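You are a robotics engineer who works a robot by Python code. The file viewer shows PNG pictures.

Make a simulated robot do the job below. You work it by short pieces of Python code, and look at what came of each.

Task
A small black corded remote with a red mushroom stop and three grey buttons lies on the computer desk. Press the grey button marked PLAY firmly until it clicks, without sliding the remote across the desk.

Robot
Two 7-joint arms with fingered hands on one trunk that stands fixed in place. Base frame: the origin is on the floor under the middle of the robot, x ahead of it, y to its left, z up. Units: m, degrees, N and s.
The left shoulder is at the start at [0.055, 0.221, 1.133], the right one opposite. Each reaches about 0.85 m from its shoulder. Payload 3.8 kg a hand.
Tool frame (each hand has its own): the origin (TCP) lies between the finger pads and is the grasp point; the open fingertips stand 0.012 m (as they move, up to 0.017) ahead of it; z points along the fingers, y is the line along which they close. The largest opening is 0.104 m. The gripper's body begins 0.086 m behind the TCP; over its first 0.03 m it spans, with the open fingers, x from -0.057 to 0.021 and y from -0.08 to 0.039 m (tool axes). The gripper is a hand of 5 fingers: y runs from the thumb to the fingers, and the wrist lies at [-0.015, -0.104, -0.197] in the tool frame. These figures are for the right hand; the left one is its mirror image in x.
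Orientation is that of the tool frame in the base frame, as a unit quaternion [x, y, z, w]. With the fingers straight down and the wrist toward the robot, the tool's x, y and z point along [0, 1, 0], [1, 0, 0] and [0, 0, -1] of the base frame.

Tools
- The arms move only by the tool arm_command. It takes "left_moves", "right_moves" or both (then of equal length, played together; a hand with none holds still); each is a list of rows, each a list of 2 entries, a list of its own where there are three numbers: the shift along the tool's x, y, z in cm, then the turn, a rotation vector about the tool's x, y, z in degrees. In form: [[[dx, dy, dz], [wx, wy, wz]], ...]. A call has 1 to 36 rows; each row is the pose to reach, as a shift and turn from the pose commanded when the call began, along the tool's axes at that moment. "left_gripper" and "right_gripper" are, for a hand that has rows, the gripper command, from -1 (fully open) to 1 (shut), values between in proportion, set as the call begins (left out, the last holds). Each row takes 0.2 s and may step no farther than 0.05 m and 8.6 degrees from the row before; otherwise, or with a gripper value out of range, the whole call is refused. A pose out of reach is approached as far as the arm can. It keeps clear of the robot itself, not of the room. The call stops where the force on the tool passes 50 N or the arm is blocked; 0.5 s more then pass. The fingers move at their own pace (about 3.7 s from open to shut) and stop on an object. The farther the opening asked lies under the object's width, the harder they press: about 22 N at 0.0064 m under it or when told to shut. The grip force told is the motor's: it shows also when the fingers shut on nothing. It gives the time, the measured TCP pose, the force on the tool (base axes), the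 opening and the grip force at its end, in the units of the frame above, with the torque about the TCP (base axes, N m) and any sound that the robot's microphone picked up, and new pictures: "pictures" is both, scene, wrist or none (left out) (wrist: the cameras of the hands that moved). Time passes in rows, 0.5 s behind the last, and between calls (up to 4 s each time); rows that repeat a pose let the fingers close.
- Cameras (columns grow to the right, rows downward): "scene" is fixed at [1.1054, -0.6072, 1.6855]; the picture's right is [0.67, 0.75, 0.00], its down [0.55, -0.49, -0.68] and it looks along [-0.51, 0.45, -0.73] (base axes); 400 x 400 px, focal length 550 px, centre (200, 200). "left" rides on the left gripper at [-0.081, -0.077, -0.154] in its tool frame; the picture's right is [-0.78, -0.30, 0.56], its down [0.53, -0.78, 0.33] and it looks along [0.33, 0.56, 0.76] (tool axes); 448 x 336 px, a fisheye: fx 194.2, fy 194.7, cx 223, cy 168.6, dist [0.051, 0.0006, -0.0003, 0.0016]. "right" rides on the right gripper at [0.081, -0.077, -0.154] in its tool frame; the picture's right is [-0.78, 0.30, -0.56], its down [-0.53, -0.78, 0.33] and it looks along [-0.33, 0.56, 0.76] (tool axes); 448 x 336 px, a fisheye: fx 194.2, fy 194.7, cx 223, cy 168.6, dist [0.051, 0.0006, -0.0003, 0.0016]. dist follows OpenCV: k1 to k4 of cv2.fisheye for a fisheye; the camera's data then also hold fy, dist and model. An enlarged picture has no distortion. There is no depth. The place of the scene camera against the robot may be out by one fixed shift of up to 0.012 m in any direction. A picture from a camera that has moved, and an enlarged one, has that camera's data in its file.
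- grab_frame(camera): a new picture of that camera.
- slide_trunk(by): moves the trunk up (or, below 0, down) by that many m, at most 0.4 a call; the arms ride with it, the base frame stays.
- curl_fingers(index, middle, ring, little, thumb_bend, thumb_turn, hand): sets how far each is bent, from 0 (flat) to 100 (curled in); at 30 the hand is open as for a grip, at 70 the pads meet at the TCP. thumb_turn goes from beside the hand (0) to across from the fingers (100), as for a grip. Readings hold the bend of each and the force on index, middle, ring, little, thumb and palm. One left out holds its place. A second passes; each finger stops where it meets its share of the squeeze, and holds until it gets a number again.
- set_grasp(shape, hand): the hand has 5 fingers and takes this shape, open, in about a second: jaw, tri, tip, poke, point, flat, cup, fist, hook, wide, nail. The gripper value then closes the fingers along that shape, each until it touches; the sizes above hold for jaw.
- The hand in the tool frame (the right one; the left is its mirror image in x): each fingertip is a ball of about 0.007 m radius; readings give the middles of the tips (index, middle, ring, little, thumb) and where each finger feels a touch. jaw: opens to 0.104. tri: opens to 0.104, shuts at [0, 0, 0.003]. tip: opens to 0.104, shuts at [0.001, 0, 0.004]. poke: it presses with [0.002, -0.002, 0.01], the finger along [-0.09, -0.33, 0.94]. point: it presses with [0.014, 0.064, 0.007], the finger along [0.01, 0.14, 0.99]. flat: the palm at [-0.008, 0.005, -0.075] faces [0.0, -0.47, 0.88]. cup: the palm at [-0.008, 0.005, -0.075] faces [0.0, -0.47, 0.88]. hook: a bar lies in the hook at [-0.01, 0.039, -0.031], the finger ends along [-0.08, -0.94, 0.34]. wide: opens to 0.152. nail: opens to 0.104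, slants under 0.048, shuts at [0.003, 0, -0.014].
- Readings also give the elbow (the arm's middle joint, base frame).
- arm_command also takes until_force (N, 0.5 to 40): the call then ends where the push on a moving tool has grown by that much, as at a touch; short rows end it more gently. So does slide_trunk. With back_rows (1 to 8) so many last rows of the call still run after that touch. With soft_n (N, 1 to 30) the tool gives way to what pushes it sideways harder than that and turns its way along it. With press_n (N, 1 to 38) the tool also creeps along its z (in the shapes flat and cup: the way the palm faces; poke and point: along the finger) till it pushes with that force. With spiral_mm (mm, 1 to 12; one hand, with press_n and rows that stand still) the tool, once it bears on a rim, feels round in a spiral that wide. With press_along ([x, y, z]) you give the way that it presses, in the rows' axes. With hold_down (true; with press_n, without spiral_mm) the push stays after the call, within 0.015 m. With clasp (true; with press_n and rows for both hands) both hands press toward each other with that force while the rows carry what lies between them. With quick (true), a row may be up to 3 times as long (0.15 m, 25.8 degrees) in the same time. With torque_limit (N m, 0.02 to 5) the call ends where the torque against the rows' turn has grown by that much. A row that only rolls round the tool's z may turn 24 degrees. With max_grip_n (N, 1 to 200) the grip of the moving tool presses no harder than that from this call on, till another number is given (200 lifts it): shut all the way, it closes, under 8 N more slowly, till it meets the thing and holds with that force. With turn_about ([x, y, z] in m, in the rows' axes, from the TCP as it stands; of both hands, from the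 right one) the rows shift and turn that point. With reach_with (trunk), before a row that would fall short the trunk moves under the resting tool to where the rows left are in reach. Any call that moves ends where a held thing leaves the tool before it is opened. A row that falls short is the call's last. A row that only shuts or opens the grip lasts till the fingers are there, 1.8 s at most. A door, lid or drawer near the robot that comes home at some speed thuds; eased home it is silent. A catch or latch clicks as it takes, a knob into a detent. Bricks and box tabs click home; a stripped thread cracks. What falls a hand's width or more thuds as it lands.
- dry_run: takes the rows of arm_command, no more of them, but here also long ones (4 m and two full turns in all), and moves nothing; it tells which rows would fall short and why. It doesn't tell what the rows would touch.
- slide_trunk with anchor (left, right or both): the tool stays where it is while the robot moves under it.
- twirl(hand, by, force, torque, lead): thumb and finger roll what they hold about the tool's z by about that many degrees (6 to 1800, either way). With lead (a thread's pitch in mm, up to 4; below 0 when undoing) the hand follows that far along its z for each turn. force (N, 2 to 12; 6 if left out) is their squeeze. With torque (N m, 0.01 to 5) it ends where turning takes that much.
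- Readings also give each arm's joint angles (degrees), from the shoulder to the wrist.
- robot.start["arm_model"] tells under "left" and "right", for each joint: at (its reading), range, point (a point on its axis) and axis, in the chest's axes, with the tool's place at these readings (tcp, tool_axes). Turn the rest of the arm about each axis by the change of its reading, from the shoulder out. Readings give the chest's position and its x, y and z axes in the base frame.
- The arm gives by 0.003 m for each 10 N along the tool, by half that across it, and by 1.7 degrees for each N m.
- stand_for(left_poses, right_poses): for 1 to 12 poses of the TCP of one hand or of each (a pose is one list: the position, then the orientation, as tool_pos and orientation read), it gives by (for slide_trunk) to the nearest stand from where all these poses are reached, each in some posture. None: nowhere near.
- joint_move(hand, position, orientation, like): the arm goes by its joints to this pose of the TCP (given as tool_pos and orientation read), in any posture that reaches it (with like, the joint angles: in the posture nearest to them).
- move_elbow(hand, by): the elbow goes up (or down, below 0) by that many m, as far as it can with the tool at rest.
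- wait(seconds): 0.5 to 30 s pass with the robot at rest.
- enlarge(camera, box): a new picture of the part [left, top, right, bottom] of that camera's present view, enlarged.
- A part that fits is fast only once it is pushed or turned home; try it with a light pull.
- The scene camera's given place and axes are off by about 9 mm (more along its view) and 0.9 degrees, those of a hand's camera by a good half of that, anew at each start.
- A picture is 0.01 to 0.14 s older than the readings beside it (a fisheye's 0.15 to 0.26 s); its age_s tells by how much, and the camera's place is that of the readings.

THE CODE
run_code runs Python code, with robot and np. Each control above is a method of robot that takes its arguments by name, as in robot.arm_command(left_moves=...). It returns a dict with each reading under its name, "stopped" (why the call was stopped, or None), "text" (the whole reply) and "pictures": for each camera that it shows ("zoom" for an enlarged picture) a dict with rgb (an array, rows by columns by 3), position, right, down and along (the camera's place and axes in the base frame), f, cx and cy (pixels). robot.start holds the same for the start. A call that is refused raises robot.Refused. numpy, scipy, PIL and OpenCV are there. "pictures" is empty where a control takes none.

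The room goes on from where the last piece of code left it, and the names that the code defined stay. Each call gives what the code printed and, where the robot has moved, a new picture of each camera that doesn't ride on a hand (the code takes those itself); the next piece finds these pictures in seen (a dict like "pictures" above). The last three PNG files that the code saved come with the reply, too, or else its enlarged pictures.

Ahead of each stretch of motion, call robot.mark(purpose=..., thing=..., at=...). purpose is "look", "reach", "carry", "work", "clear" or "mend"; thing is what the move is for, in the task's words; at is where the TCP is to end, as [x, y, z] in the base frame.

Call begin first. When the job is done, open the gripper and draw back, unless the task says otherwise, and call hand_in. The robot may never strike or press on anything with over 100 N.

Request:
begin()

```text
The code runs in /workdir/runs/start0.
clock: 0.0
left_tool_pos: [0.5772, 0.147, 1.0179]
left_orientation: [0.708, 0.707, 0.0, -0.001]
left_contact_force: [0.1, -0.5, 0.1]
left_ft_torque: [0.0, -0.01, 0.03]
left_opening: 0.1036
left_grasp_force: 0.0
left_shape: jaw
left_bend: [30.0, 30.0, 30.0, 30.0, 30.0, 97.0]
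left_finger forces: [0.0, 0.1, 0.0, 0.0, 0.0, 0.0]
left_fingertips: [[-0.0055, 0.0577, 0.0035], [0.0104, 0.0587, 0.004], [0.028, 0.0603, 0.0004], [0.0424, 0.0571, -0.0187], [-0.0006, -0.0595, 0.0026]]
left_joint angles: [56.8, 8.9, -16.0, 103.6, 12.3, -111.4, 18.9]
left_elbow: [0.2893, 0.2567, 0.9612]
right_tool_pos: [0.521, -0.3195, 1.0394]
right_orientation: [0.708, 0.707, 0.0, 0.001]
right_contact_force: [0.1, 0.2, 0.5]
right_ft_torque: [0.03, 0.01, 0.0]
right_opening: 0.1037
right_grasp_force: 0.1
right_shape: jaw
right_bend: [30.0, 30.0, 30.0, 30.0, 30.0, 97.0]
right_finger forces: [0.1, 0.0, 0.1, 0.0, 0.0, 0.0]
right_fingertips: [[0.006, 0.0579, 0.0027], [-0.0112, 0.0594, 0.0042], [-0.0284, 0.0596, -0.0003], [-0.043, 0.0575, -0.019], [0.0002, -0.0592, 0.0018]]
right_joint angles: [60.7, 66.6, -27.2, 113.1, 65.0, -89.2, 31.8]
right_elbow: [0.1693, -0.4833, 1.0735]
trunk travel left (down, up): [-0.212, 0.244]
chest position: [0.015, -0.0002, 1.1387]
chest axes: [[0.9877, 0.0002, -0.1563], [-0.0002, 1.0, 0.0001], [0.1563, 0.0, 0.9877]]
at 0 s; pictures: scene
```

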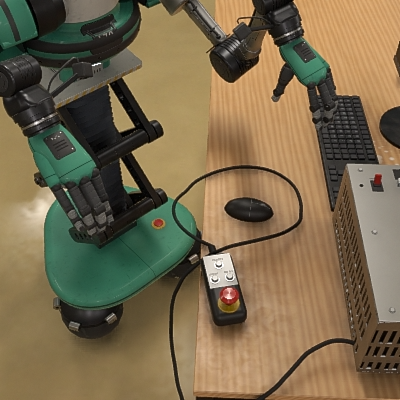

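```python
from PIL import Image
import cv2
print(robot.start.keys())
z=robot.enlarge(camera="scene", box=[185,245,265,325])
print(z['text'])
p=z['pictures']['zoom']
print({k:v for k,v in p.items() if k!='rgb'}, p['rgb'].shape)
Image.fromarray(p['rgb']).save('z1.png')
r=robot.grab_frame(camera="right"); Image.fromarray(r['pictures']['right']['rgb']).save('r.png')
print({k:v for k,v in r['pictures']['right'].items() if k!='rgb'})
l=robot.grab_frame(camera="left"); Image.fromarray(l['pictures']['left']['rgb']).save('l.png')
print({k:v for k,v in l['pictures']['left'].items() if k!='rgb'})
print(robot.start['arm_model'])
```

```text
dict_keys(['stopped', 'text', 'clock', 'left_tool_pos', 'left_orientation', 'left_contact_force', 'left_ft_torque', 'left_opening', 'left_grasp_force', 'left_shape', 'left_bend', 'left_finger forces', 'left_fingertips', 'left_joint angles', 'left_elbow', 'right_tool_pos', 'right_orientation', 'right_contact_force', 'right_ft_torque', 'right_opening', 'right_grasp_force', 'right_shape', 'right_bend', 'right_finger forces', 'right_fingertips', 'right_joint angles', 'right_elbow', 'trunk travel left (down, up)', 'chest position', 'chest axes', 'pictures', 'arm_model'])
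5.00 times; it has an f, cx and cy of its own
{'position': array([ 1.1054, -0.6072,  1.6855]), 'right': array([0.6653, 0.7466, 0.    ]), 'down': array([ 0.5452, -0.4858, -0.6832]), 'along': array([-0.5101,  0.4546, -0.7302]), 'f': 2747.5, 'cx': 75.0, 'cy': -225.0, 'age_s': 0.033} (400, 400, 3)
{'position': array([ 0.4436, -0.2369,  1.193 ]), 'right': array([ 0.2967, -0.7766,  0.5558]), 'down': array([-0.7768, -0.5348, -0.3324]), 'along': array([ 0.5554, -0.3332, -0.7619]), 'f': 194.2, 'cx': 223.0, 'cy': 168.6, 'fy': 194.7, 'dist': array([ 0.051 ,  0.0006, -0.0003,  0.0016]), 'model': 'fisheye', 'age_s': 0.228}
{'position': array([0.5036, 0.0661, 1.1722]), 'right': array([-0.2953, -0.7768, -0.5562]), 'down': array([-0.7771,  0.5341, -0.3332]), 'along': array([ 0.5558,  0.3339, -0.7613]), 'f': 194.2, 'cx': 223.0, 'cy': 168.6, 'fy': 194.7, 'dist': array([ 0.051 ,  0.0006, -0.0003,  0.0016]), 'model': 'fisheye', 'age_s': 0.183}
{'left': {'at': [56.84, 8.88, -16.05, 103.65, 12.25, -111.37, 18.92], 'range': [[-66.0, 170.0], [-23.0, 147.0], [-147.0, 147.0], [2.0, 144.0], [-164.0, 164.0], [-115.0, 115.0], [-172.0, 172.0]], 'point': [[0.0397, 0.1522, 0.0002], [0.0397, 0.2212, 0.0002], [0.1121, 0.2347, -0.0471], [0.2978, 0.2582, -0.1344], [0.3623, 0.229, -0.0514], [0.4404, 0.1617, 0.1464], [0.4799, 0.1617, 0.1081]], 'axis': [[0.0, -1.0, 0.0001], [0.5467, 0.0, 0.8373], [-0.8273, -0.1544, 0.5402], [-0.0269, -0.9495, -0.3125], [-0.3501, 0.3018, -0.8868], [-0.225, -0.9461, -0.2331], [-0.7193, -0.0002, 0.6947]], 'slides': [False, False, False, False, False, False, False], 'tcp': [0.5744, 0.1467, -0.0321], 'tool_axes': [[-0.0003, 1.0, -0.0001], [0.9877, 0.0003, 0.1563], [0.1563, 0.0, -0.9877]]}, 'right': {'at': [60.7, 66.64, -27.18, 113.07, 64.97, -89.17, 31.79], 'range': [[-66.0, 170.0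], [-23.0, 147.0], [-147.0, 147.0], [2.0, 144.0], [-164.0, 164.0], [-115.0, 115.0], [-172.0, 172.0]], 'point': [[0.0396, -0.152, 0.0002], [0.0396, -0.221, 0.0002], [0.0699, -0.3015, -0.0168], [0.1643, -0.4838, -0.0395], [0.2461, -0.4514, 0.0249], [0.3802, -0.334, 0.159], [0.4198, -0.334, 0.1208]], 'axis': [[0.0, -1.0, 0.0001], [-0.4892, -0.0001, -0.8722], [0.3458, -0.9181, -0.1939], [-0.4889, -0.3526, 0.7979], [0.6013, 0.5264, 0.6011], [0.3658, -0.8502, 0.3787], [0.719, -0.0002, -0.695]], 'slides': [False, False, False, False, False, False, False], 'tcp': [0.5142, -0.319, -0.0196], 'tool_axes': [[0.0004, 1.0, 0.0001], [0.9878, -0.0004, 0.156], [0.156, 0.0, -0.9878]]}}
at 0 s; pictures: z1.png, r.png, l.png
```

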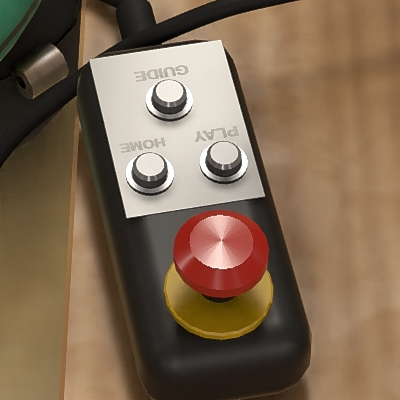

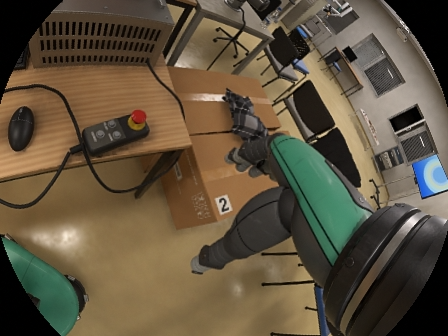

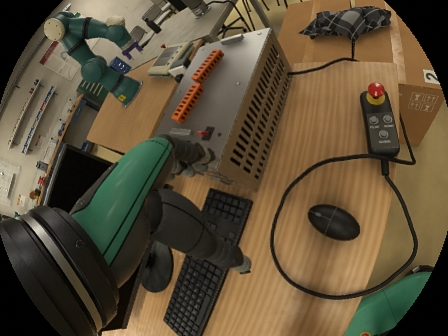

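```python
zs=robot.enlarge(camera="scene", box=[190,248,257,315])['pictures']['zoom']
zr=robot.enlarge(camera="right", box=[78,95,158,165])['pictures']['zoom']
zl=robot.enlarge(camera="left", box=[345,80,420,160])['pictures']['zoom']
for n,p in (('zs',zs),('zr',zr),('zl',zl)):
    print({k:v for k,v in p.items() if k!='rgb'}, p['rgb'].shape)
    Image.fromarray(p['rgb']).resize((p['rgb'].shape[1]*2,p['rgb'].shape[0]*2),Image.LANCZOS).save(n+'.png')
```

```text
{'position': array([ 1.1054, -0.6072,  1.6855]), 'right': array([0.6653, 0.7466, 0.    ]), 'down': array([ 0.5452, -0.4858, -0.6832]), 'along': array([-0.5101,  0.4546, -0.7302]), 'f': 3280.6, 'cx': 59.7, 'cy': -286.6, 'age_s': 0.033} (400, 400, 3)
{'position': array([ 0.4436, -0.2369,  1.193 ]), 'right': array([ 0.2967, -0.7766,  0.5558]), 'down': array([-0.7768, -0.5348, -0.3324]), 'along': array([ 0.5554, -0.3332, -0.7619]), 'f': 758.8, 'cx': 710.1, 'cy': 410.7, 'age_s': 0.228} (448, 448, 3)
{'position': array([0.5036, 0.0661, 1.1722]), 'right': array([-0.2953, -0.7768, -0.5562]), 'down': array([-0.7771,  0.5341, -0.3332]), 'along': array([ 0.5558,  0.3339, -0.7613]), 'f': 508.1, 'cx': -360.0, 'cy': 417.7, 'age_s': 0.183} (448, 448, 3)
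at 0 s; pictures: zs.png, zr.png, zl.png
```

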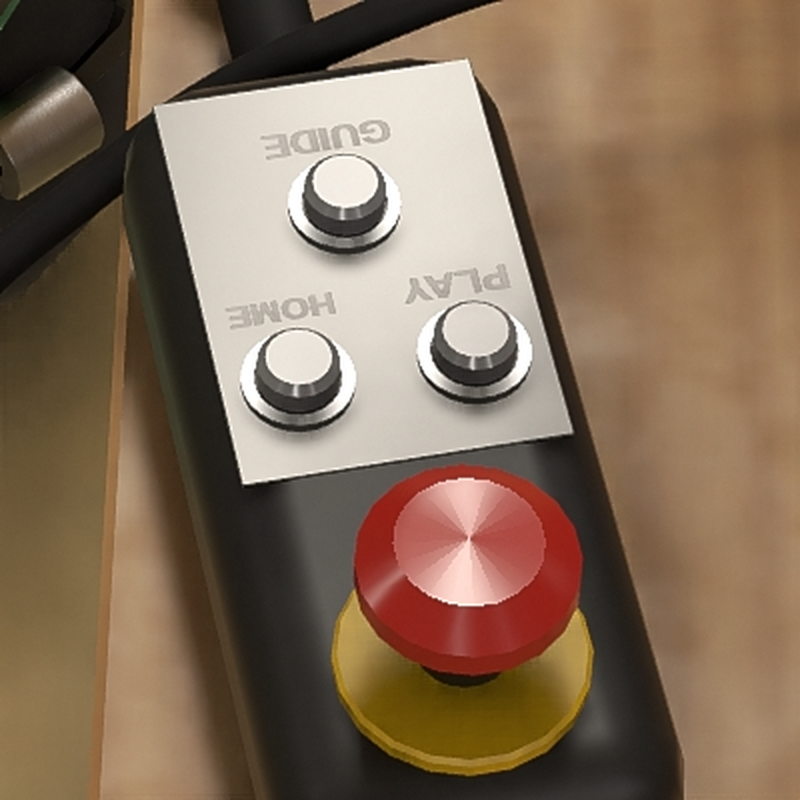

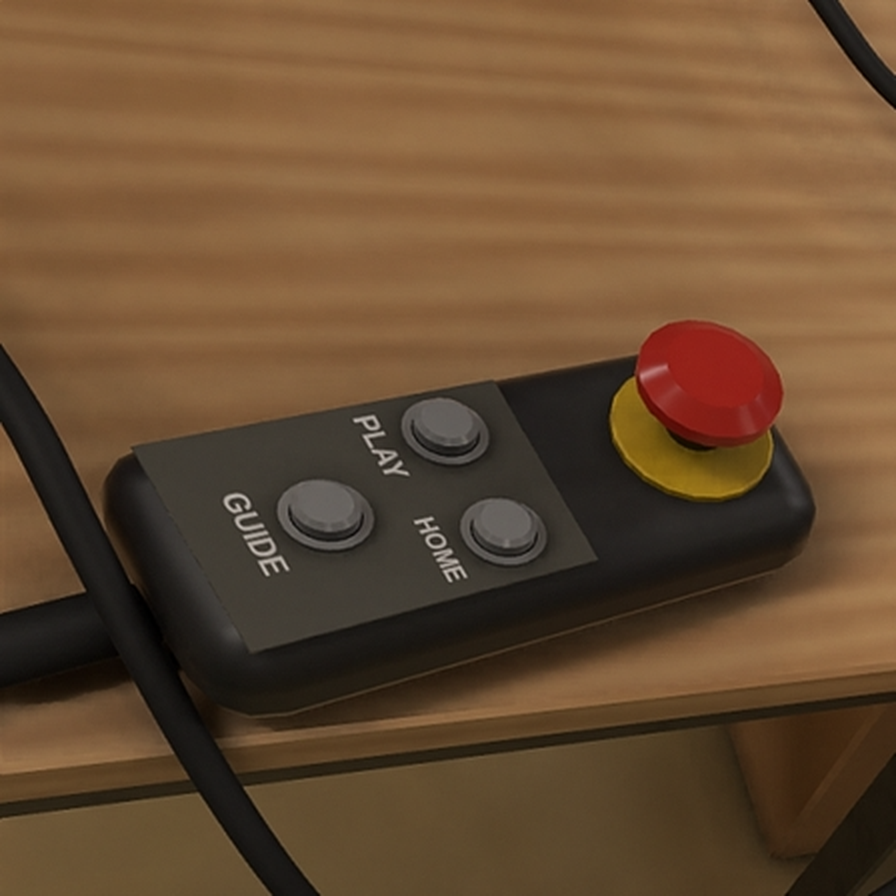

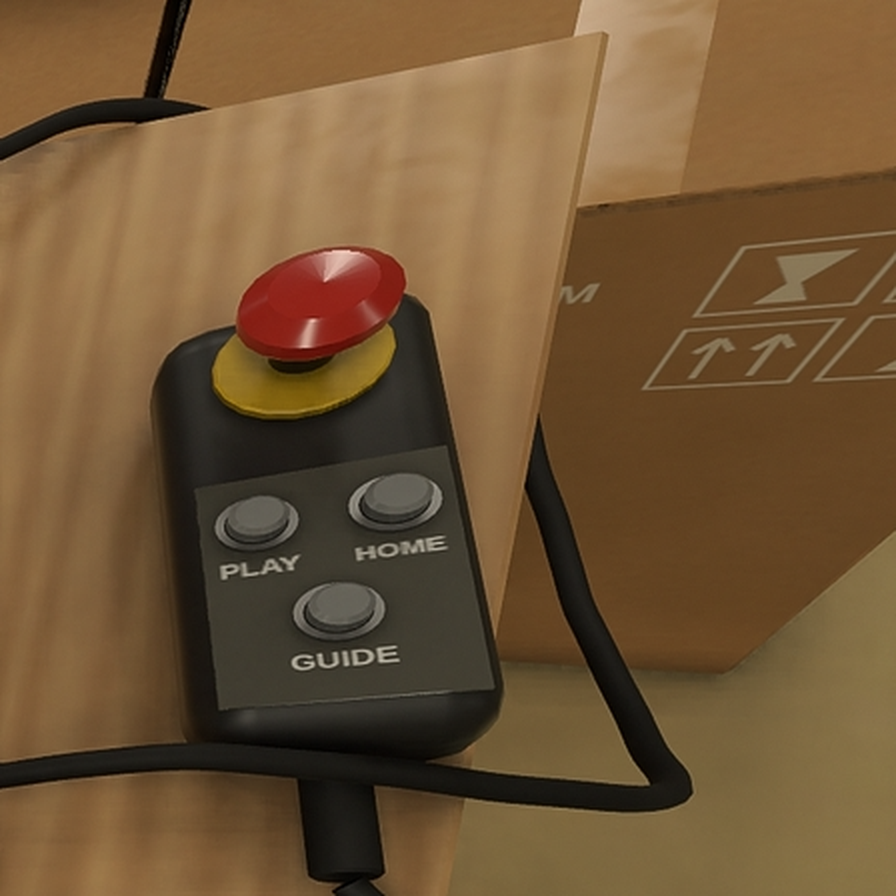

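```python
def ray(p,u,v,s=2):
    u=(u+0.5)/s-0.5; v=(v+0.5)/s-0.5
    d=p['right']*(u-p['cx'])/p['f']+p['down']*(v-p['cy'])/p['f']+p['along']
    return np.array(p['position']),d/np.linalg.norm(d)
def tri(rs):
    A=np.zeros((3,3));b=np.zeros(3)
    for o,d in rs:
        M=np.eye(3)-np.outer(d,d);A+=M;b+=M@o
    x=np.linalg.solve(A,b)
    return x,[round(1000*np.linalg.norm(np.cross(x-o,d)),1) for o,d in rs]
pts={'play':[(475,329),(443,421),(259,514)],
'home':[(299,355),(504,521),(398,493)],
'guide':[(345,180),(324,503),(342,602)],
'mush':[(469,541),(712,370),(324,283)],
'c_play_top':[(573,434),(494,380),(194,488)],
'c_home_top':[(244,485),(598,559),(447,445)],
'c_home_bot':[(154,105),(250,651),(496,688)],
'c_play_bot':[(469,59),(133,447),(219,710)]}
P={}
for k,v in pts.items():
    rs=[ray(p,*uv) for p,uv in zip((zs,zr,zl),v)]
    x,e=tri(rs); x2,e2=tri(rs[1:]); x3,e3=tri(rs[:2])
    P[k]=x
    print(k,x.round(4),e,'| hands',x2.round(4),e2,'| s+r',x3.round(4),e3)
```

```text
play [ 0.6691 -0.125   0.7821] [np.float64(11.8), np.float64(10.4), np.float64(3.8)] | hands [ 0.6654 -0.1179  0.7949] [np.float64(1.9), np.float64(1.9)] | s+r [ 0.667  -0.1247  0.7802] [np.float64(10.9), np.float64(10.9)]
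home [ 0.6533 -0.1509  0.7815] [np.float64(11.4), np.float64(10.3), np.float64(3.0)] | hands [ 0.6501 -0.1434  0.7942] [np.float64(1.4), np.float64(1.4)] | s+r [ 0.6516 -0.1506  0.7798] [np.float64(10.7), np.float64(10.7)]
guide [ 0.6318 -0.1198  0.7814] [np.float64(11.9), np.float64(10.5), np.float64(3.4)] | hands [ 0.6293 -0.1128  0.7941] [np.float64(1.6), np.float64(1.6)] | s+r [ 0.6299 -0.1197  0.7802] [np.float64(11.1), np.float64(11.1)]
mush [ 0.7114 -0.1694  0.8107] [np.float64(11.2), np.float64(10.5), np.float64(3.7)] | hands [ 0.7057 -0.1613  0.8236] [np.float64(2.1), np.float64(2.1)] | s+r [ 0.7096 -0.1684  0.8075] [np.float64(10.6), np.float64(10.6)]
c_play_top [ 0.6921 -0.1238  0.775 ] [np.float64(11.9), np.float64(10.0), np.float64(3.9)] | hands [ 0.6884 -0.117   0.7871] [np.float64(1.8), np.float64(1.8)] | s+r [ 0.6899 -0.1239  0.7734] [np.float64(10.8), np.float64(10.8)]
c_home_top [ 0.6624 -0.1722  0.7738] [np.float64(10.9), np.float64(10.4), np.float64(2.6)] | hands [ 0.6583 -0.1642  0.7876] [np.float64(1.2), np.float64(1.2)] | s+r [ 0.661  -0.1715  0.7715] [np.float64(10.5), np.float64(10.5)]
c_home_bot [ 0.5928 -0.1292  0.7722] [np.float64(11.5), np.float64(10.9), np.float64(2.4)] | hands [ 0.5908 -0.122   0.7863] [np.float64(1.2), np.float64(1.2)] | s+r [ 0.5913 -0.1287  0.7707] [np.float64(11.1), np.float64(11.1)]
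c_play_bot [ 0.6227 -0.0808  0.773 ] [np.float64(12.3), np.float64(10.1), np.float64(3.9)] | hands [ 0.621  -0.0746  0.7849] [np.float64(1.6), np.float64(1.6)] | s+r [ 0.6206 -0.0817  0.7731] [np.float64(11.1), np.float64(11.1)]
at 0 s; pictures: none, as the robot has not moved
```

```python
from scipy.spatial.transform import Rotation as Rot
st=robot.start
p0=np.array(st['left_tool_pos']); R0=Rot.from_quat(st['left_orientation'])
Rdown=Rot.from_matrix(np.array([[0,1,0],[1,0,0],[0,0,-1]]).T)
fdir=np.array([0.09,-0.33,0.94]); fdir/=np.linalg.norm(fdir)
tipL=np.array([-0.002,-0.002,0.01])
def Rgoal(yaw):
    a=Rdown.apply(fdir); b=np.array([0,0,-1.])
    ax=np.cross(a,b); ang=np.arcsin(np.linalg.norm(ax))
    return Rot.from_euler('z',yaw,degrees=True)*Rot.from_rotvec(ax/np.linalg.norm(ax)*ang)*Rdown
def row(pc,Rc,p,R):
    return [(Rc.inv().apply(p-pc)*100).round(3).tolist(), (Rc.inv()*R).as_rotvec(degrees=True).round(3).tolist()]
B=np.array([0.6654,-0.1185,0.794])
for yaw in (0,-10,-20):
    Rg=Rgoal(yaw)
    rows=[row(p0,R0,B+[0,0,h]-Rg.apply(tipL),Rg) for h in (0.07,0.02,-0.015)]
    print(yaw,Rg.as_quat().round(3),rows[0],robot.dry_run(left_moves=rows)['text'])
    print(' cam',(B-Rg.apply(tipL)+Rg.apply([-0.081,-0.077,-0.154])).round(3),'wrist',(B-Rg.apply(tipL)+Rg.apply([0.015,-0.104,-0.197])).round(3))
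s=robot.grab_frame(camera='scene')['pictures']['scene']
L0=l['pictures']['left']; Rr0=r['pictures']['right']
Image.fromarray(s['rgb']).resize((1000,1000),Image.LANCZOS).save('s.png')
Image.fromarray(L0['rgb']).resize((1344,1008),Image.LANCZOS).save('l.png')
for uv in [(357,371),(333,210),(248,209),(194,396)]:
    o,d=ray(s,*uv,s=1); print(uv,(o+d*(0.75-o[2])/d[2]).round(3))
```

```text
0 [0.696 0.696 0.086 0.151] [[-26.266, 8.739, 14.353], [-19.376, -5.328, -0.09]] every row is in reach
left fingertips at the last pose, as now bent (base frame): [[0.721, -0.121, 0.806], [0.723, -0.104, 0.804], [0.722, -0.087, 0.807], [0.713, -0.071, 0.822], [0.61, -0.117, 0.768]]
 cam [ 0.539 -0.184  0.93 ] wrist [ 0.501 -0.085  0.953]
-10 [0.754 0.633 0.073 0.158] [[-26.246, 8.792, 14.353], [-18.875, -6.991, 9.81]] every row is in reach
left fingertips at the last pose, as now bent (base frame): [[0.72, -0.131, 0.806], [0.724, -0.114, 0.804], [0.727, -0.097, 0.807], [0.721, -0.079, 0.822], [0.612, -0.108, 0.768]]
 cam [ 0.53  -0.161  0.93 ] wrist [ 0.509 -0.056  0.953]
-20 [0.807 0.565 0.059 0.163] [[-26.236, 8.848, 14.353], [-18.276, -8.627, 19.71]] every row is in reach
left fingertips at the last pose, as now bent (base frame): [[0.717, -0.14, 0.806], [0.724, -0.124, 0.804], [0.73, -0.108, 0.807], [0.727, -0.089, 0.822], [0.614, -0.098, 0.768]]
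 cam [ 0.525 -0.137  0.93 ] wrist [ 0.523 -0.03   0.953]
(357, 371) [ 0.956 -0.094  0.75 ]
(333, 210) [0.678 0.182 0.75 ]
(248, 209) [0.546 0.039 0.75 ]
(194, 396) [ 0.795 -0.345  0.75 ]
at 0 s; pictures: scene, s.png, l.png
```

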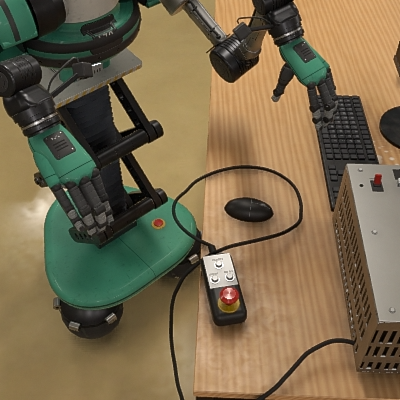

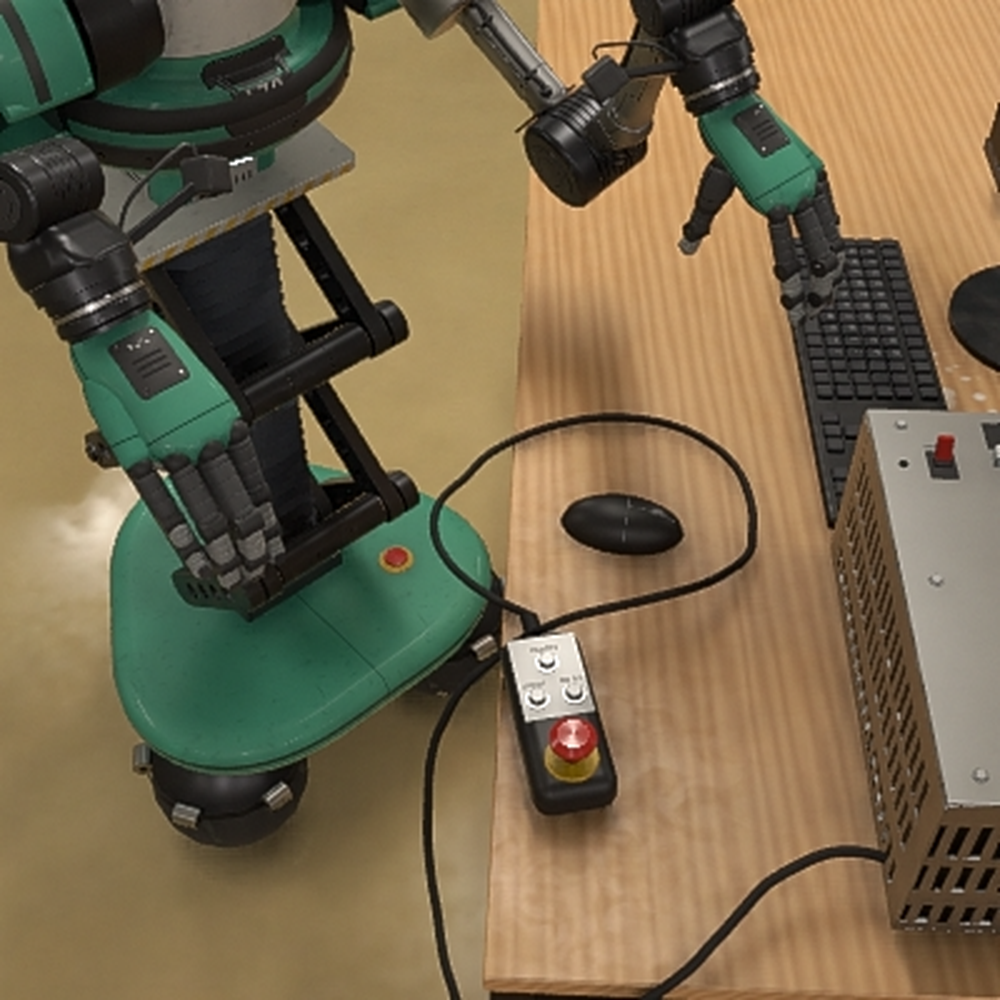

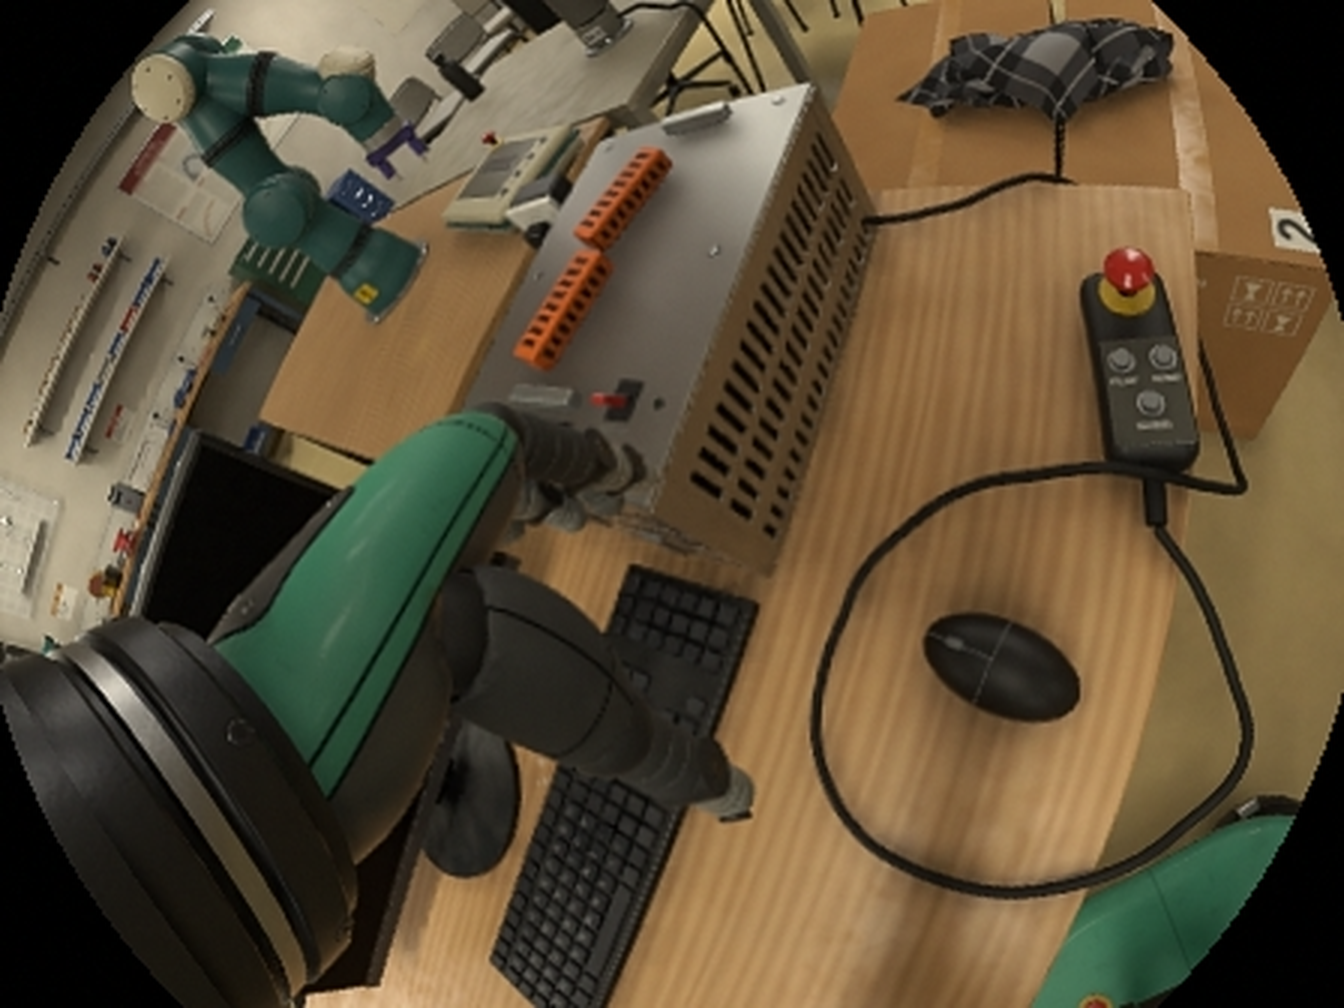

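```python
Rg=Rgoal(-10)
hover=B+[0,0,0.06]-Rg.apply(tipL)
robot.mark(purpose="reach",thing="grey button marked PLAY",at=hover.round(4).tolist())
g=robot.set_grasp(shape="poke",hand="left")
print(g['text'])
for t in g['left_fingertips']:
    print((Rg.apply(np.array(t)-tipL)).round(4))
Lp=robot.grab_frame(camera="left")['pictures']['left']
Image.fromarray(Lp['rgb']).resize((1344,1008),Image.LANCZOS).save('l.png')
```

```text
clock: 1.6
left_tool_pos: [0.5771, 0.1469, 1.018]
left_orientation: [0.708, 0.707, 0.0, -0.001]
left_contact_force: [-0.3, 0.4, -0.2]
left_ft_torque: [0.0, 0.0, -0.02]
left_opening: 0.0
left_grasp_force: 0.1
left_shape: poke
left_bend: [65.0, 92.0, 92.0, 93.0, 100.0, 93.0]
left_finger forces: [0.1, 0.0, 0.0, 0.0, 0.1, 0.0]
left_fingertips: [[-0.0011, 0.0071, 0.0054], [0.0087, -0.0038, -0.0448], [0.0248, -0.0076, -0.0496], [0.0379, -0.0091, -0.056], [-0.0108, 0.0002, -0.0376]]
left_joint angles: [56.8, 8.9, -16.1, 103.7, 12.2, -111.4, 18.9]
left_elbow: [0.2893, 0.2567, 0.9612]
right_tool_pos: [0.5209, -0.3196, 1.0395]
right_orientation: [0.708, 0.707, 0.0, 0.001]
right_contact_force: [-0.2, 0.3, -0.4]
right_ft_torque: [0.02, -0.03, 0.03]
right_opening: 0.1037
right_grasp_force: 0.1
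right_shape: jaw
right_bend: [30.0, 30.0, 30.0, 30.0, 30.0, 97.0]
right_finger forces: [0.0, 0.1, 0.1, 0.1, 0.1, 0.0]
right_fingertips: [[0.006, 0.0579, 0.0027], [-0.0112, 0.0594, 0.0042], [-0.0284, 0.0596, -0.0003], [-0.043, 0.0575, -0.019], [0.0002, -0.0592, 0.0018]]
right_joint angles: [60.7, 66.6, -27.2, 113.1, 65.0, -89.2, 31.8]
right_elbow: [0.1693, -0.4833, 1.0735]
trunk travel left (down, up): [-0.212, 0.244]
chest position: [0.0149, -0.0002, 1.1388]
chest axes: [[0.9877, 0.0, -0.1562], [0.0, 1.0, 0.0001], [0.1562, -0.0001, 0.9877]]
[0.0072 0.0002 0.0072]
[-0.0166  0.0187  0.0499]
[-0.0186  0.0357  0.0517]
[-0.0195  0.0497  0.0561]
[-0.0143 -0.002   0.0462]
at 2 s; pictures: scene, l.png
```

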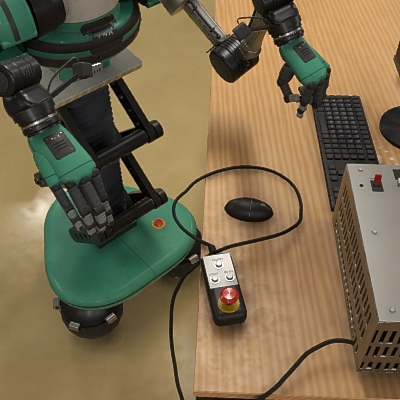

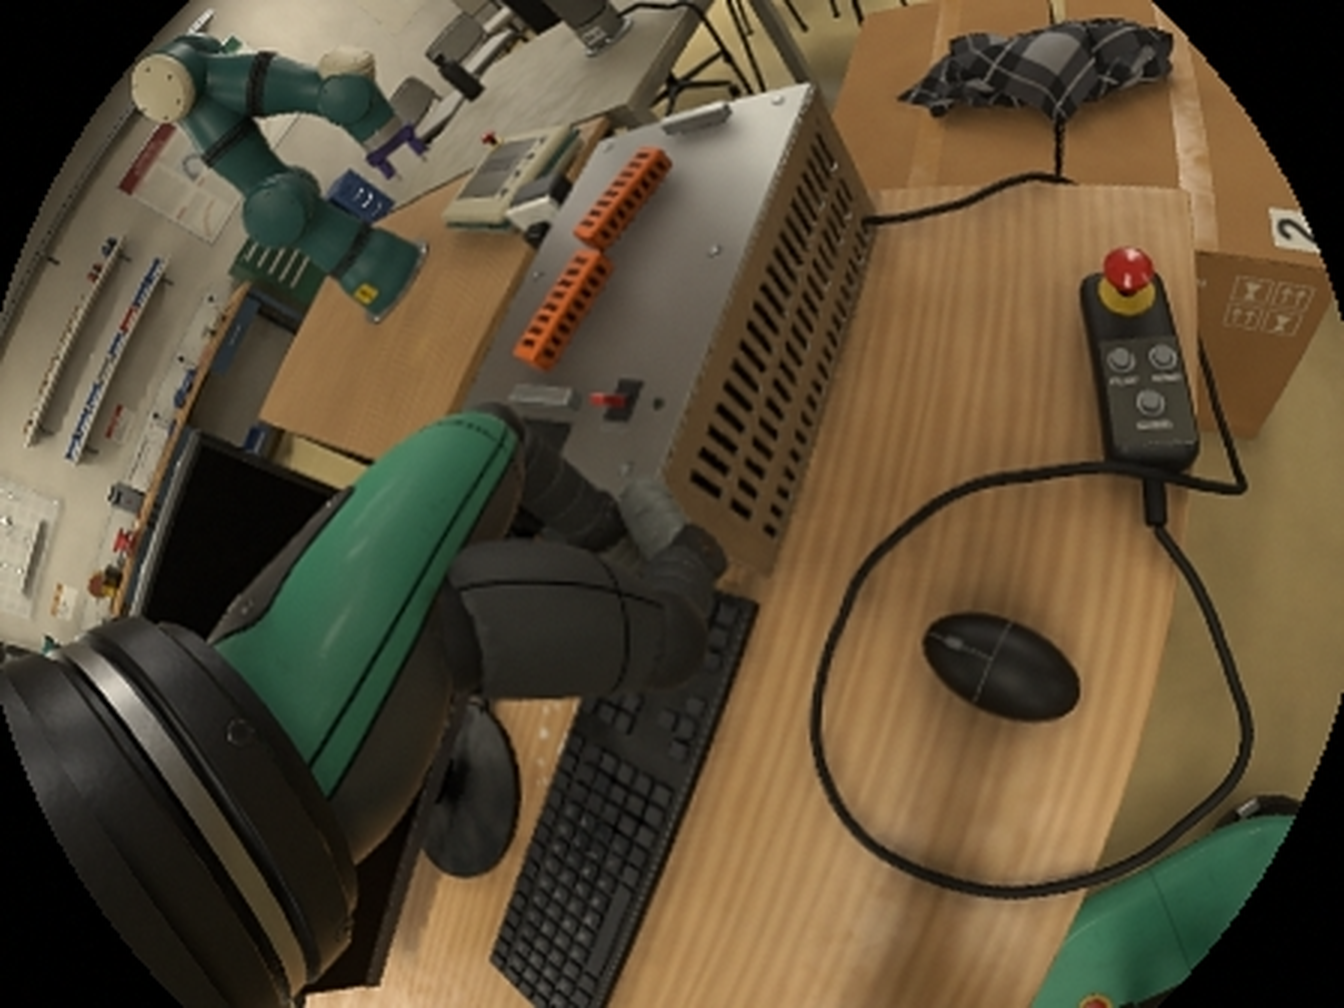

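```python
def proj(p,X):
    d=np.array(X)-p['position']; x,y,z=d@p['right'],d@p['down'],d@p['along']
    if p.get('model')=='fisheye':
        r_=np.hypot(x,y); th=np.arctan2(r_,z); k=p['dist']
        td=th*(1+k[0]*th**2+k[1]*th**4+k[2]*th**6+k[3]*th**8)
        return np.array([p['cx']+p['f']*td*x/r_,p['cy']+p['fy']*td*y/r_])
    return np.array([p['cx']+p['f']*x/z,p['cy']+p['f']*y/z])
def save(p,name,marks=(),s=2):
    im=cv2.resize(p['rgb'],None,fx=s,fy=s,interpolation=cv2.INTER_LANCZOS4)
    for X in marks:
        u=(proj(p,X)+0.5)*s-0.5
        cv2.circle(im,(int(round(u[0])),int(round(u[1]))),3,(0,255,255),-1)
    Image.fromarray(im).save(name)
e=robot.enlarge(camera="scene", box=[265,50,340,125]); print(e.keys())
pc=np.array(g['left_tool_pos']); Rc=Rot.from_quat(g['left_orientation'])
tips=[pc+Rc.apply(t) for t in g['left_fingertips']]
save(e['pictures']['zoom'],'a.png',tips[:1])
e=robot.enlarge(camera="left", box=[160,125,260,225])
save(e['pictures']['zoom'],'b.png',[tips[0],tips[4],pc+Rc.apply(tipL)])
print(robot.dry_run(left_moves=[[[0,0,0],[0,0,0]]])['text'])
```

```text
dict_keys(['stopped', 'text', '5.33 times; it has an f, cx and cy of its own', 'pictures'])
every row is in reach
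left fingertips at the last pose, as now bent (base frame): [[0.585, 0.146, 1.013], [0.575, 0.156, 1.063], [0.571, 0.172, 1.068], [0.569, 0.185, 1.075], [0.579, 0.136, 1.056]]
at 2 s; pictures: scene, a.png, b.png
```

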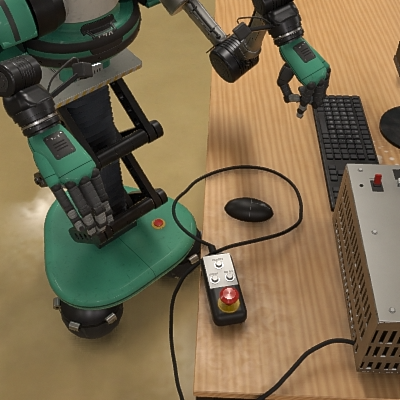

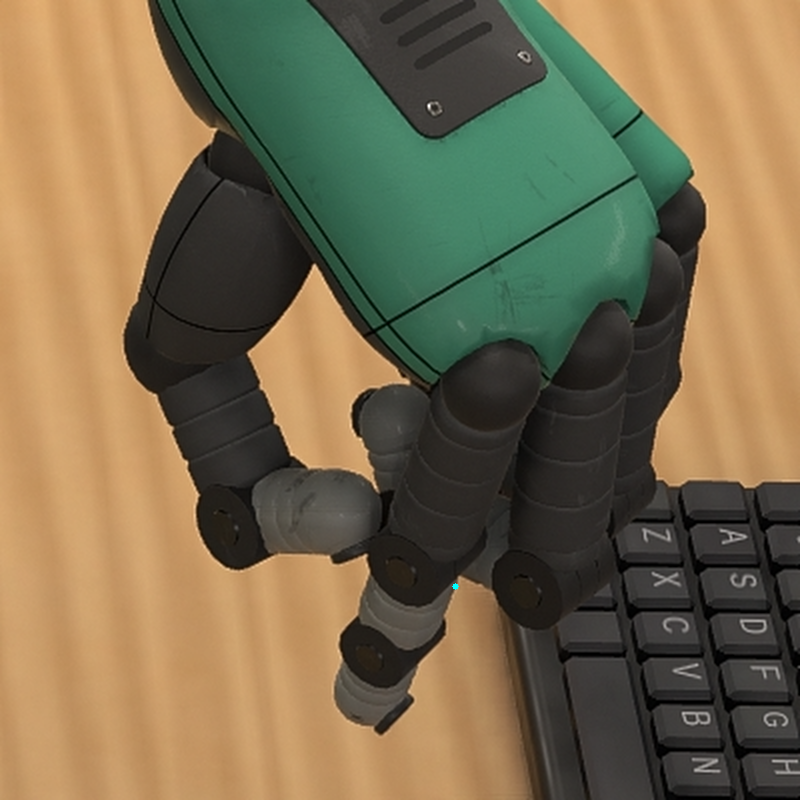

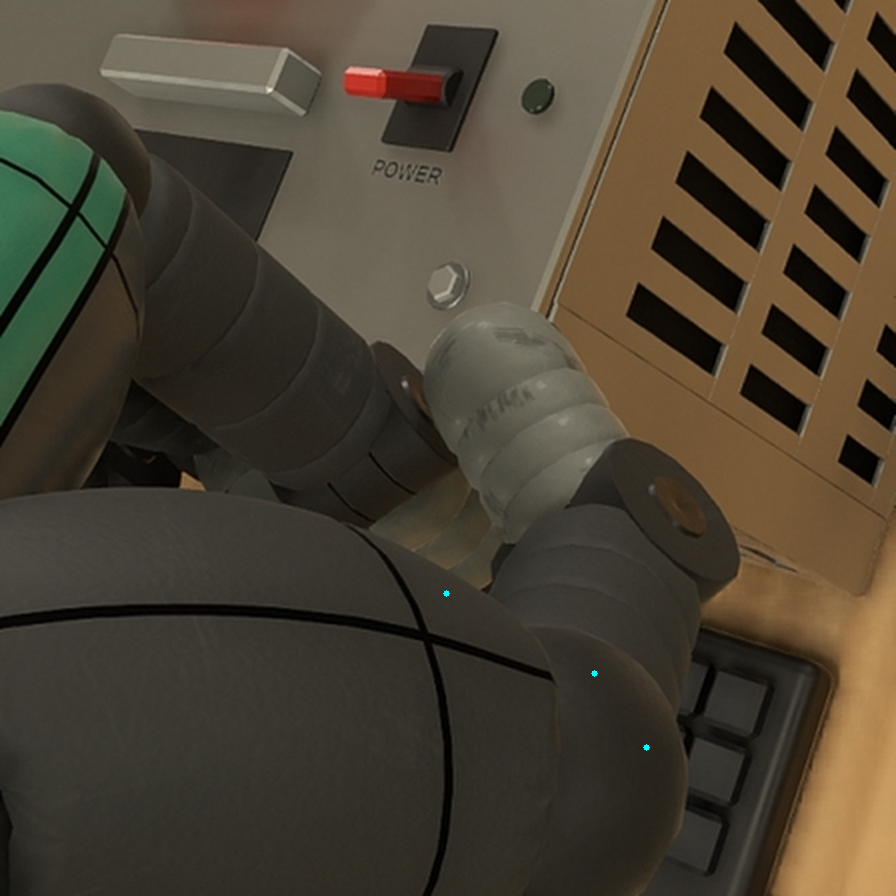

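```python
ballT=np.array([-0.0015,0.006,0.005])
hover=B+[0,0,0.05+0.007]-Rg.apply(ballT)
pc=np.array(g['left_tool_pos']); Rc=Rot.from_quat(g['left_orientation'])
ctrl=hover+np.array([-0.005,0.02,0.09])
N=13; rows=[]; rv=(Rc.inv()*Rg).as_rotvec(); prev=pc
for i in range(1,N+1):
    t=i/N; s_=3*t*t-2*t**3
    p_=(1-s_)**2*pc+2*s_*(1-s_)*ctrl+s_**2*hover
    rows.append(row(pc,Rc,p_,Rc*Rot.from_rotvec(rv*s_)))
    assert np.linalg.norm(p_-prev)<0.05; prev=p_
d=robot.dry_run(left_moves=rows); print(d['text'])
if 'every row is in reach' in d['text']:
    robot.mark(purpose="reach",thing="grey button marked PLAY",at=hover.round(4).tolist())
    m=robot.arm_command(left_moves=rows,pictures="both")
    print(m['text']); print(hover)
    pc=np.array(m['left_tool_pos']); Rc=Rot.from_quat(m['left_orientation'])
    tips=[pc+Rc.apply(t) for t in m['left_fingertips']]
    print(np.round(tips,4))
    s1=robot.enlarge(camera="scene", box=[185,225,275,315])['pictures']['zoom']
    r1=robot.enlarge(camera="right", box=[65,75,155,165])['pictures']['zoom']
    u=proj(m['pictures']['left'],B); print(u)
    l1=robot.enlarge(camera="left", box=[int(u[0]-45),int(u[1]-65),int(u[0]+75),int(u[1]+55)])['pictures']['zoom']
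    save(s1,'a.png',[tips[0],B]); save(r1,'b.png',[tips[0],B]); save(l1,'c.png',[tips[0],tips[4],B])
```

```text
every row is in reach
left fingertips at the last pose, as now bent (base frame): [[0.668, -0.118, 0.852], [0.645, -0.1, 0.894], [0.642, -0.083, 0.896], [0.641, -0.069, 0.901], [0.647, -0.121, 0.891]]
clock: 4.7
left_tool_pos: [0.6612, -0.1148, 0.8533]
left_orientation: [0.752, 0.635, 0.074, 0.157]
left_contact_force: [0.0, -0.3, -0.1]
left_ft_torque: [-0.02, 0.03, -0.01]
left_opening: 0.0
left_grasp_force: 0.1
left_shape: poke
left_bend: [71.0, 93.0, 95.0, 96.0, 100.0, 100.0]
left_finger forces: [0.0, 0.0, 0.1, 0.0, 0.0, 0.0]
left_fingertips: [[-0.0031, -0.0005, 0.0029], [0.0083, -0.0038, -0.047], [0.0248, -0.0067, -0.0549], [0.0362, -0.0085, -0.0606], [-0.0054, -0.0043, -0.0413]]
left_joint angles: [61.3, -0.2, -58.1, 69.2, 3.8, -57.7, 54.4]
left_elbow: [0.2961, 0.1966, 0.9651]
right_tool_pos: [0.5213, -0.3197, 1.039]
right_orientation: [0.708, 0.707, 0.0, 0.001]
right_contact_force: [0.6, -0.1, -0.2]
right_ft_torque: [0.01, -0.02, -0.03]
right_opening: 0.1037
right_grasp_force: 0.1
right_shape: jaw
right_bend: [30.0, 30.0, 30.0, 30.0, 30.0, 97.0]
right_finger forces: [0.0, 0.1, 0.1, 0.0, 0.0, 0.1]
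right_fingertips: [[0.006, 0.0579, 0.0027], [-0.0112, 0.0594, 0.0042], [-0.0284, 0.0596, -0.0003], [-0.043, 0.0575, -0.019], [0.0002, -0.0592, 0.0018]]
right_joint angles: [60.7, 66.6, -27.2, 113.0, 64.9, -89.1, 31.8]
right_elbow: [0.1715, -0.4865, 1.0766]
left joints allow a turn about the tool's z of: [90.0, -60.0]
trunk travel left (down, up): [-0.212, 0.244]
chest position: [0.0149, -0.0003, 1.1389]
chest axes: [[0.9877, 0.0, -0.1562], [0.0, 1.0, 0.0002], [0.1562, -0.0002, 0.9877]]
[ 0.65854241 -0.11541046  0.85358422]
[[ 0.6611 -0.1182  0.8507]
 [ 0.6445 -0.0994  0.8955]
 [ 0.6424 -0.0817  0.9005]
 [ 0.641  -0.0695  0.9042]
 [ 0.6434 -0.1136  0.8912]]
[252.17136962 226.53109108]
at 5 s; pictures: scene, a.png, b.png, c.png
```

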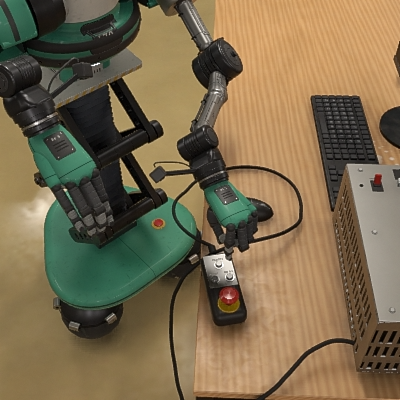

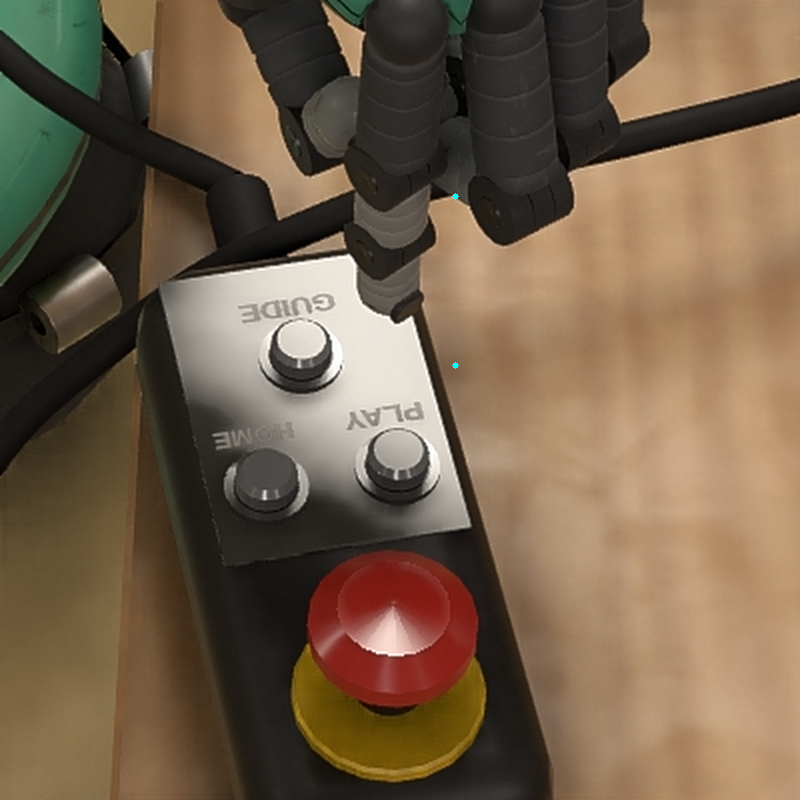

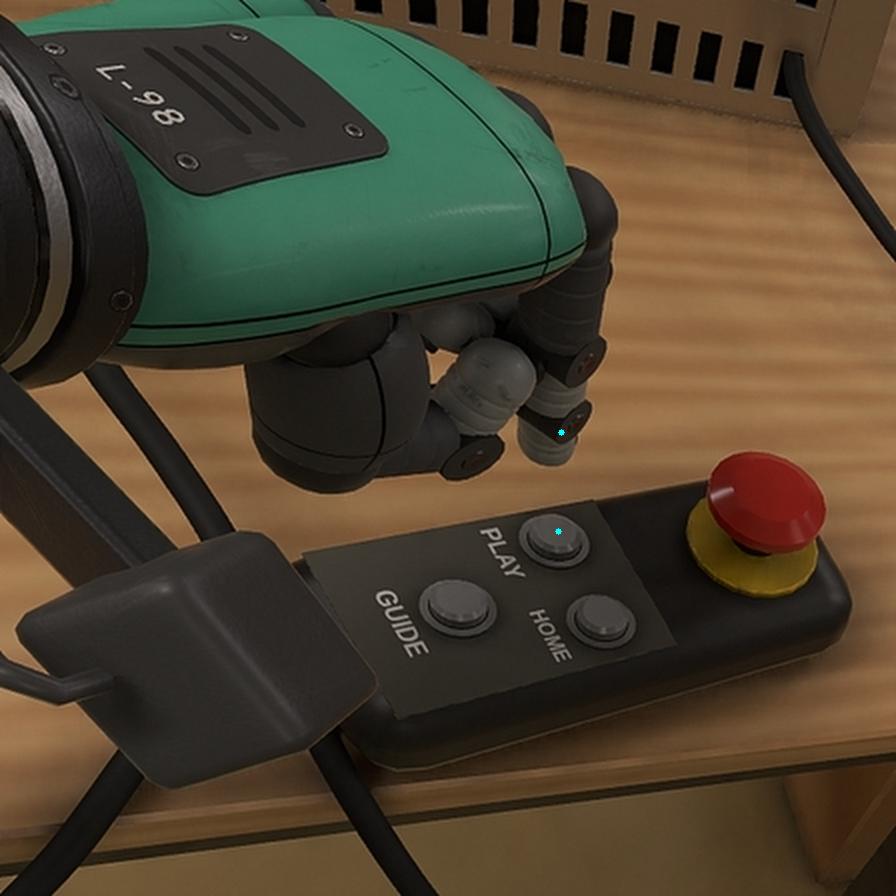

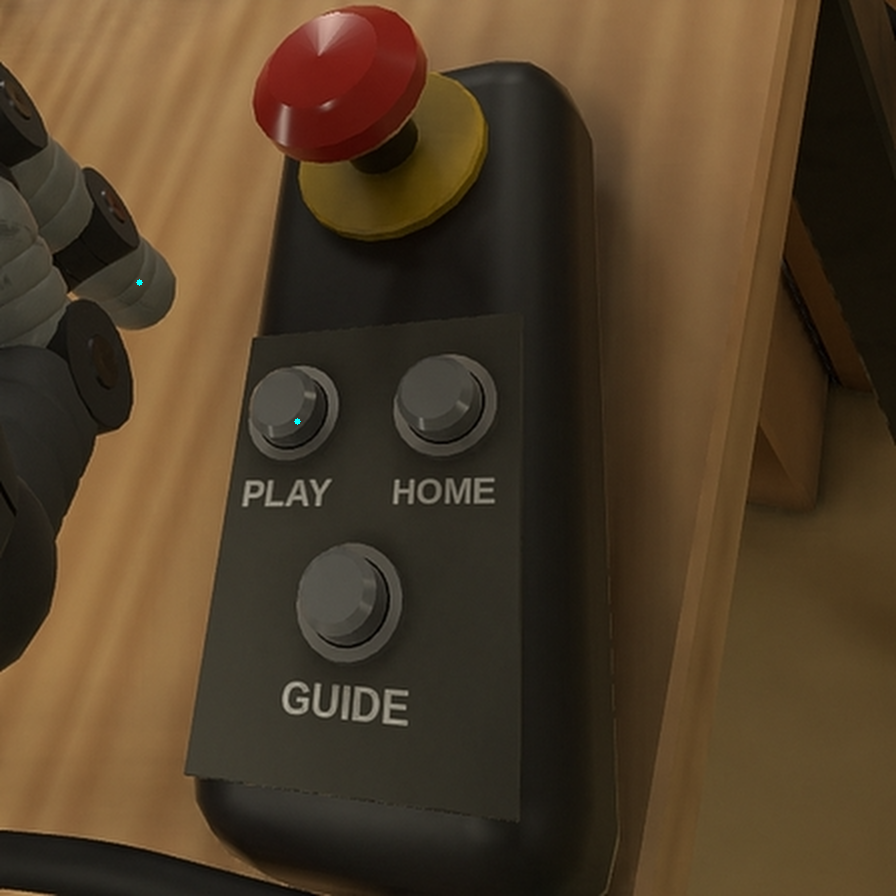

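```python
s2=robot.enlarge(camera="scene", box=[195,238,262,305])['pictures']['zoom']
r2=robot.enlarge(camera="right", box=[92,102,136,146])['pictures']['zoom']
l2=robot.enlarge(camera="left", box=[210,185,285,260])['pictures']['zoom']
for p in (s2,r1,r2,l1,l2): print({k:v for k,v in p.items() if k!='rgb'})
save(s2,'a.png'); save(r2,'b.png'); save(l2,'c.png')
print(robot.dry_run(left_moves=[[[0,0,0],[0,0,0]]])['text'])
```

```text
{'position': array([ 1.1054, -0.6072,  1.6855]), 'right': array([0.6653, 0.7466, 0.    ]), 'down': array([ 0.5452, -0.4858, -0.6832]), 'along': array([-0.5101,  0.4546, -0.7302]), 'f': 3280.6, 'cx': 29.9, 'cy': -226.9, 'age_s': 0.027}
{'position': array([ 0.4439, -0.2371,  1.1926]), 'right': array([ 0.2968, -0.7766,  0.5557]), 'down': array([-0.7769, -0.5347, -0.3323]), 'along': array([ 0.5552, -0.3332, -0.7621]), 'f': 608.6, 'cx': 668.5, 'cy': 427.1, 'age_s': 0.223}
{'position': array([ 0.4439, -0.2371,  1.1926]), 'right': array([ 0.2968, -0.7766,  0.5557]), 'down': array([-0.7769, -0.5347, -0.3323]), 'along': array([ 0.5552, -0.3332, -0.7621]), 'f': 1355.5, 'cx': 1094.2, 'cy': 585.1, 'age_s': 0.223}
{'position': array([ 0.5273, -0.1618,  0.9815]), 'right': array([-0.2457, -0.7979, -0.5505]), 'down': array([-0.5238,  0.5871, -0.6172]), 'along': array([ 0.8157,  0.1367, -0.5622]), 'f': 601.4, 'cx': 55.2, 'cy': 25.3, 'age_s': 0.177}
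{'position': array([ 0.5273, -0.1618,  0.9815]), 'right': array([-0.2457, -0.7979, -0.5505]), 'down': array([-0.5238,  0.5871, -0.6172]), 'along': array([ 0.8157,  0.1367, -0.5622]), 'f': 1036.9, 'cx': 78.6, 'cy': -87.8, 'age_s': 0.177}
every row is in reach
left fingertips at the last pose, as now bent (base frame): [[0.659, -0.119, 0.851], [0.643, -0.099, 0.896], [0.641, -0.082, 0.901], [0.639, -0.069, 0.905], [0.642, -0.115, 0.892]]
at 5 s; pictures: scene, a.png, b.png, c.png
```

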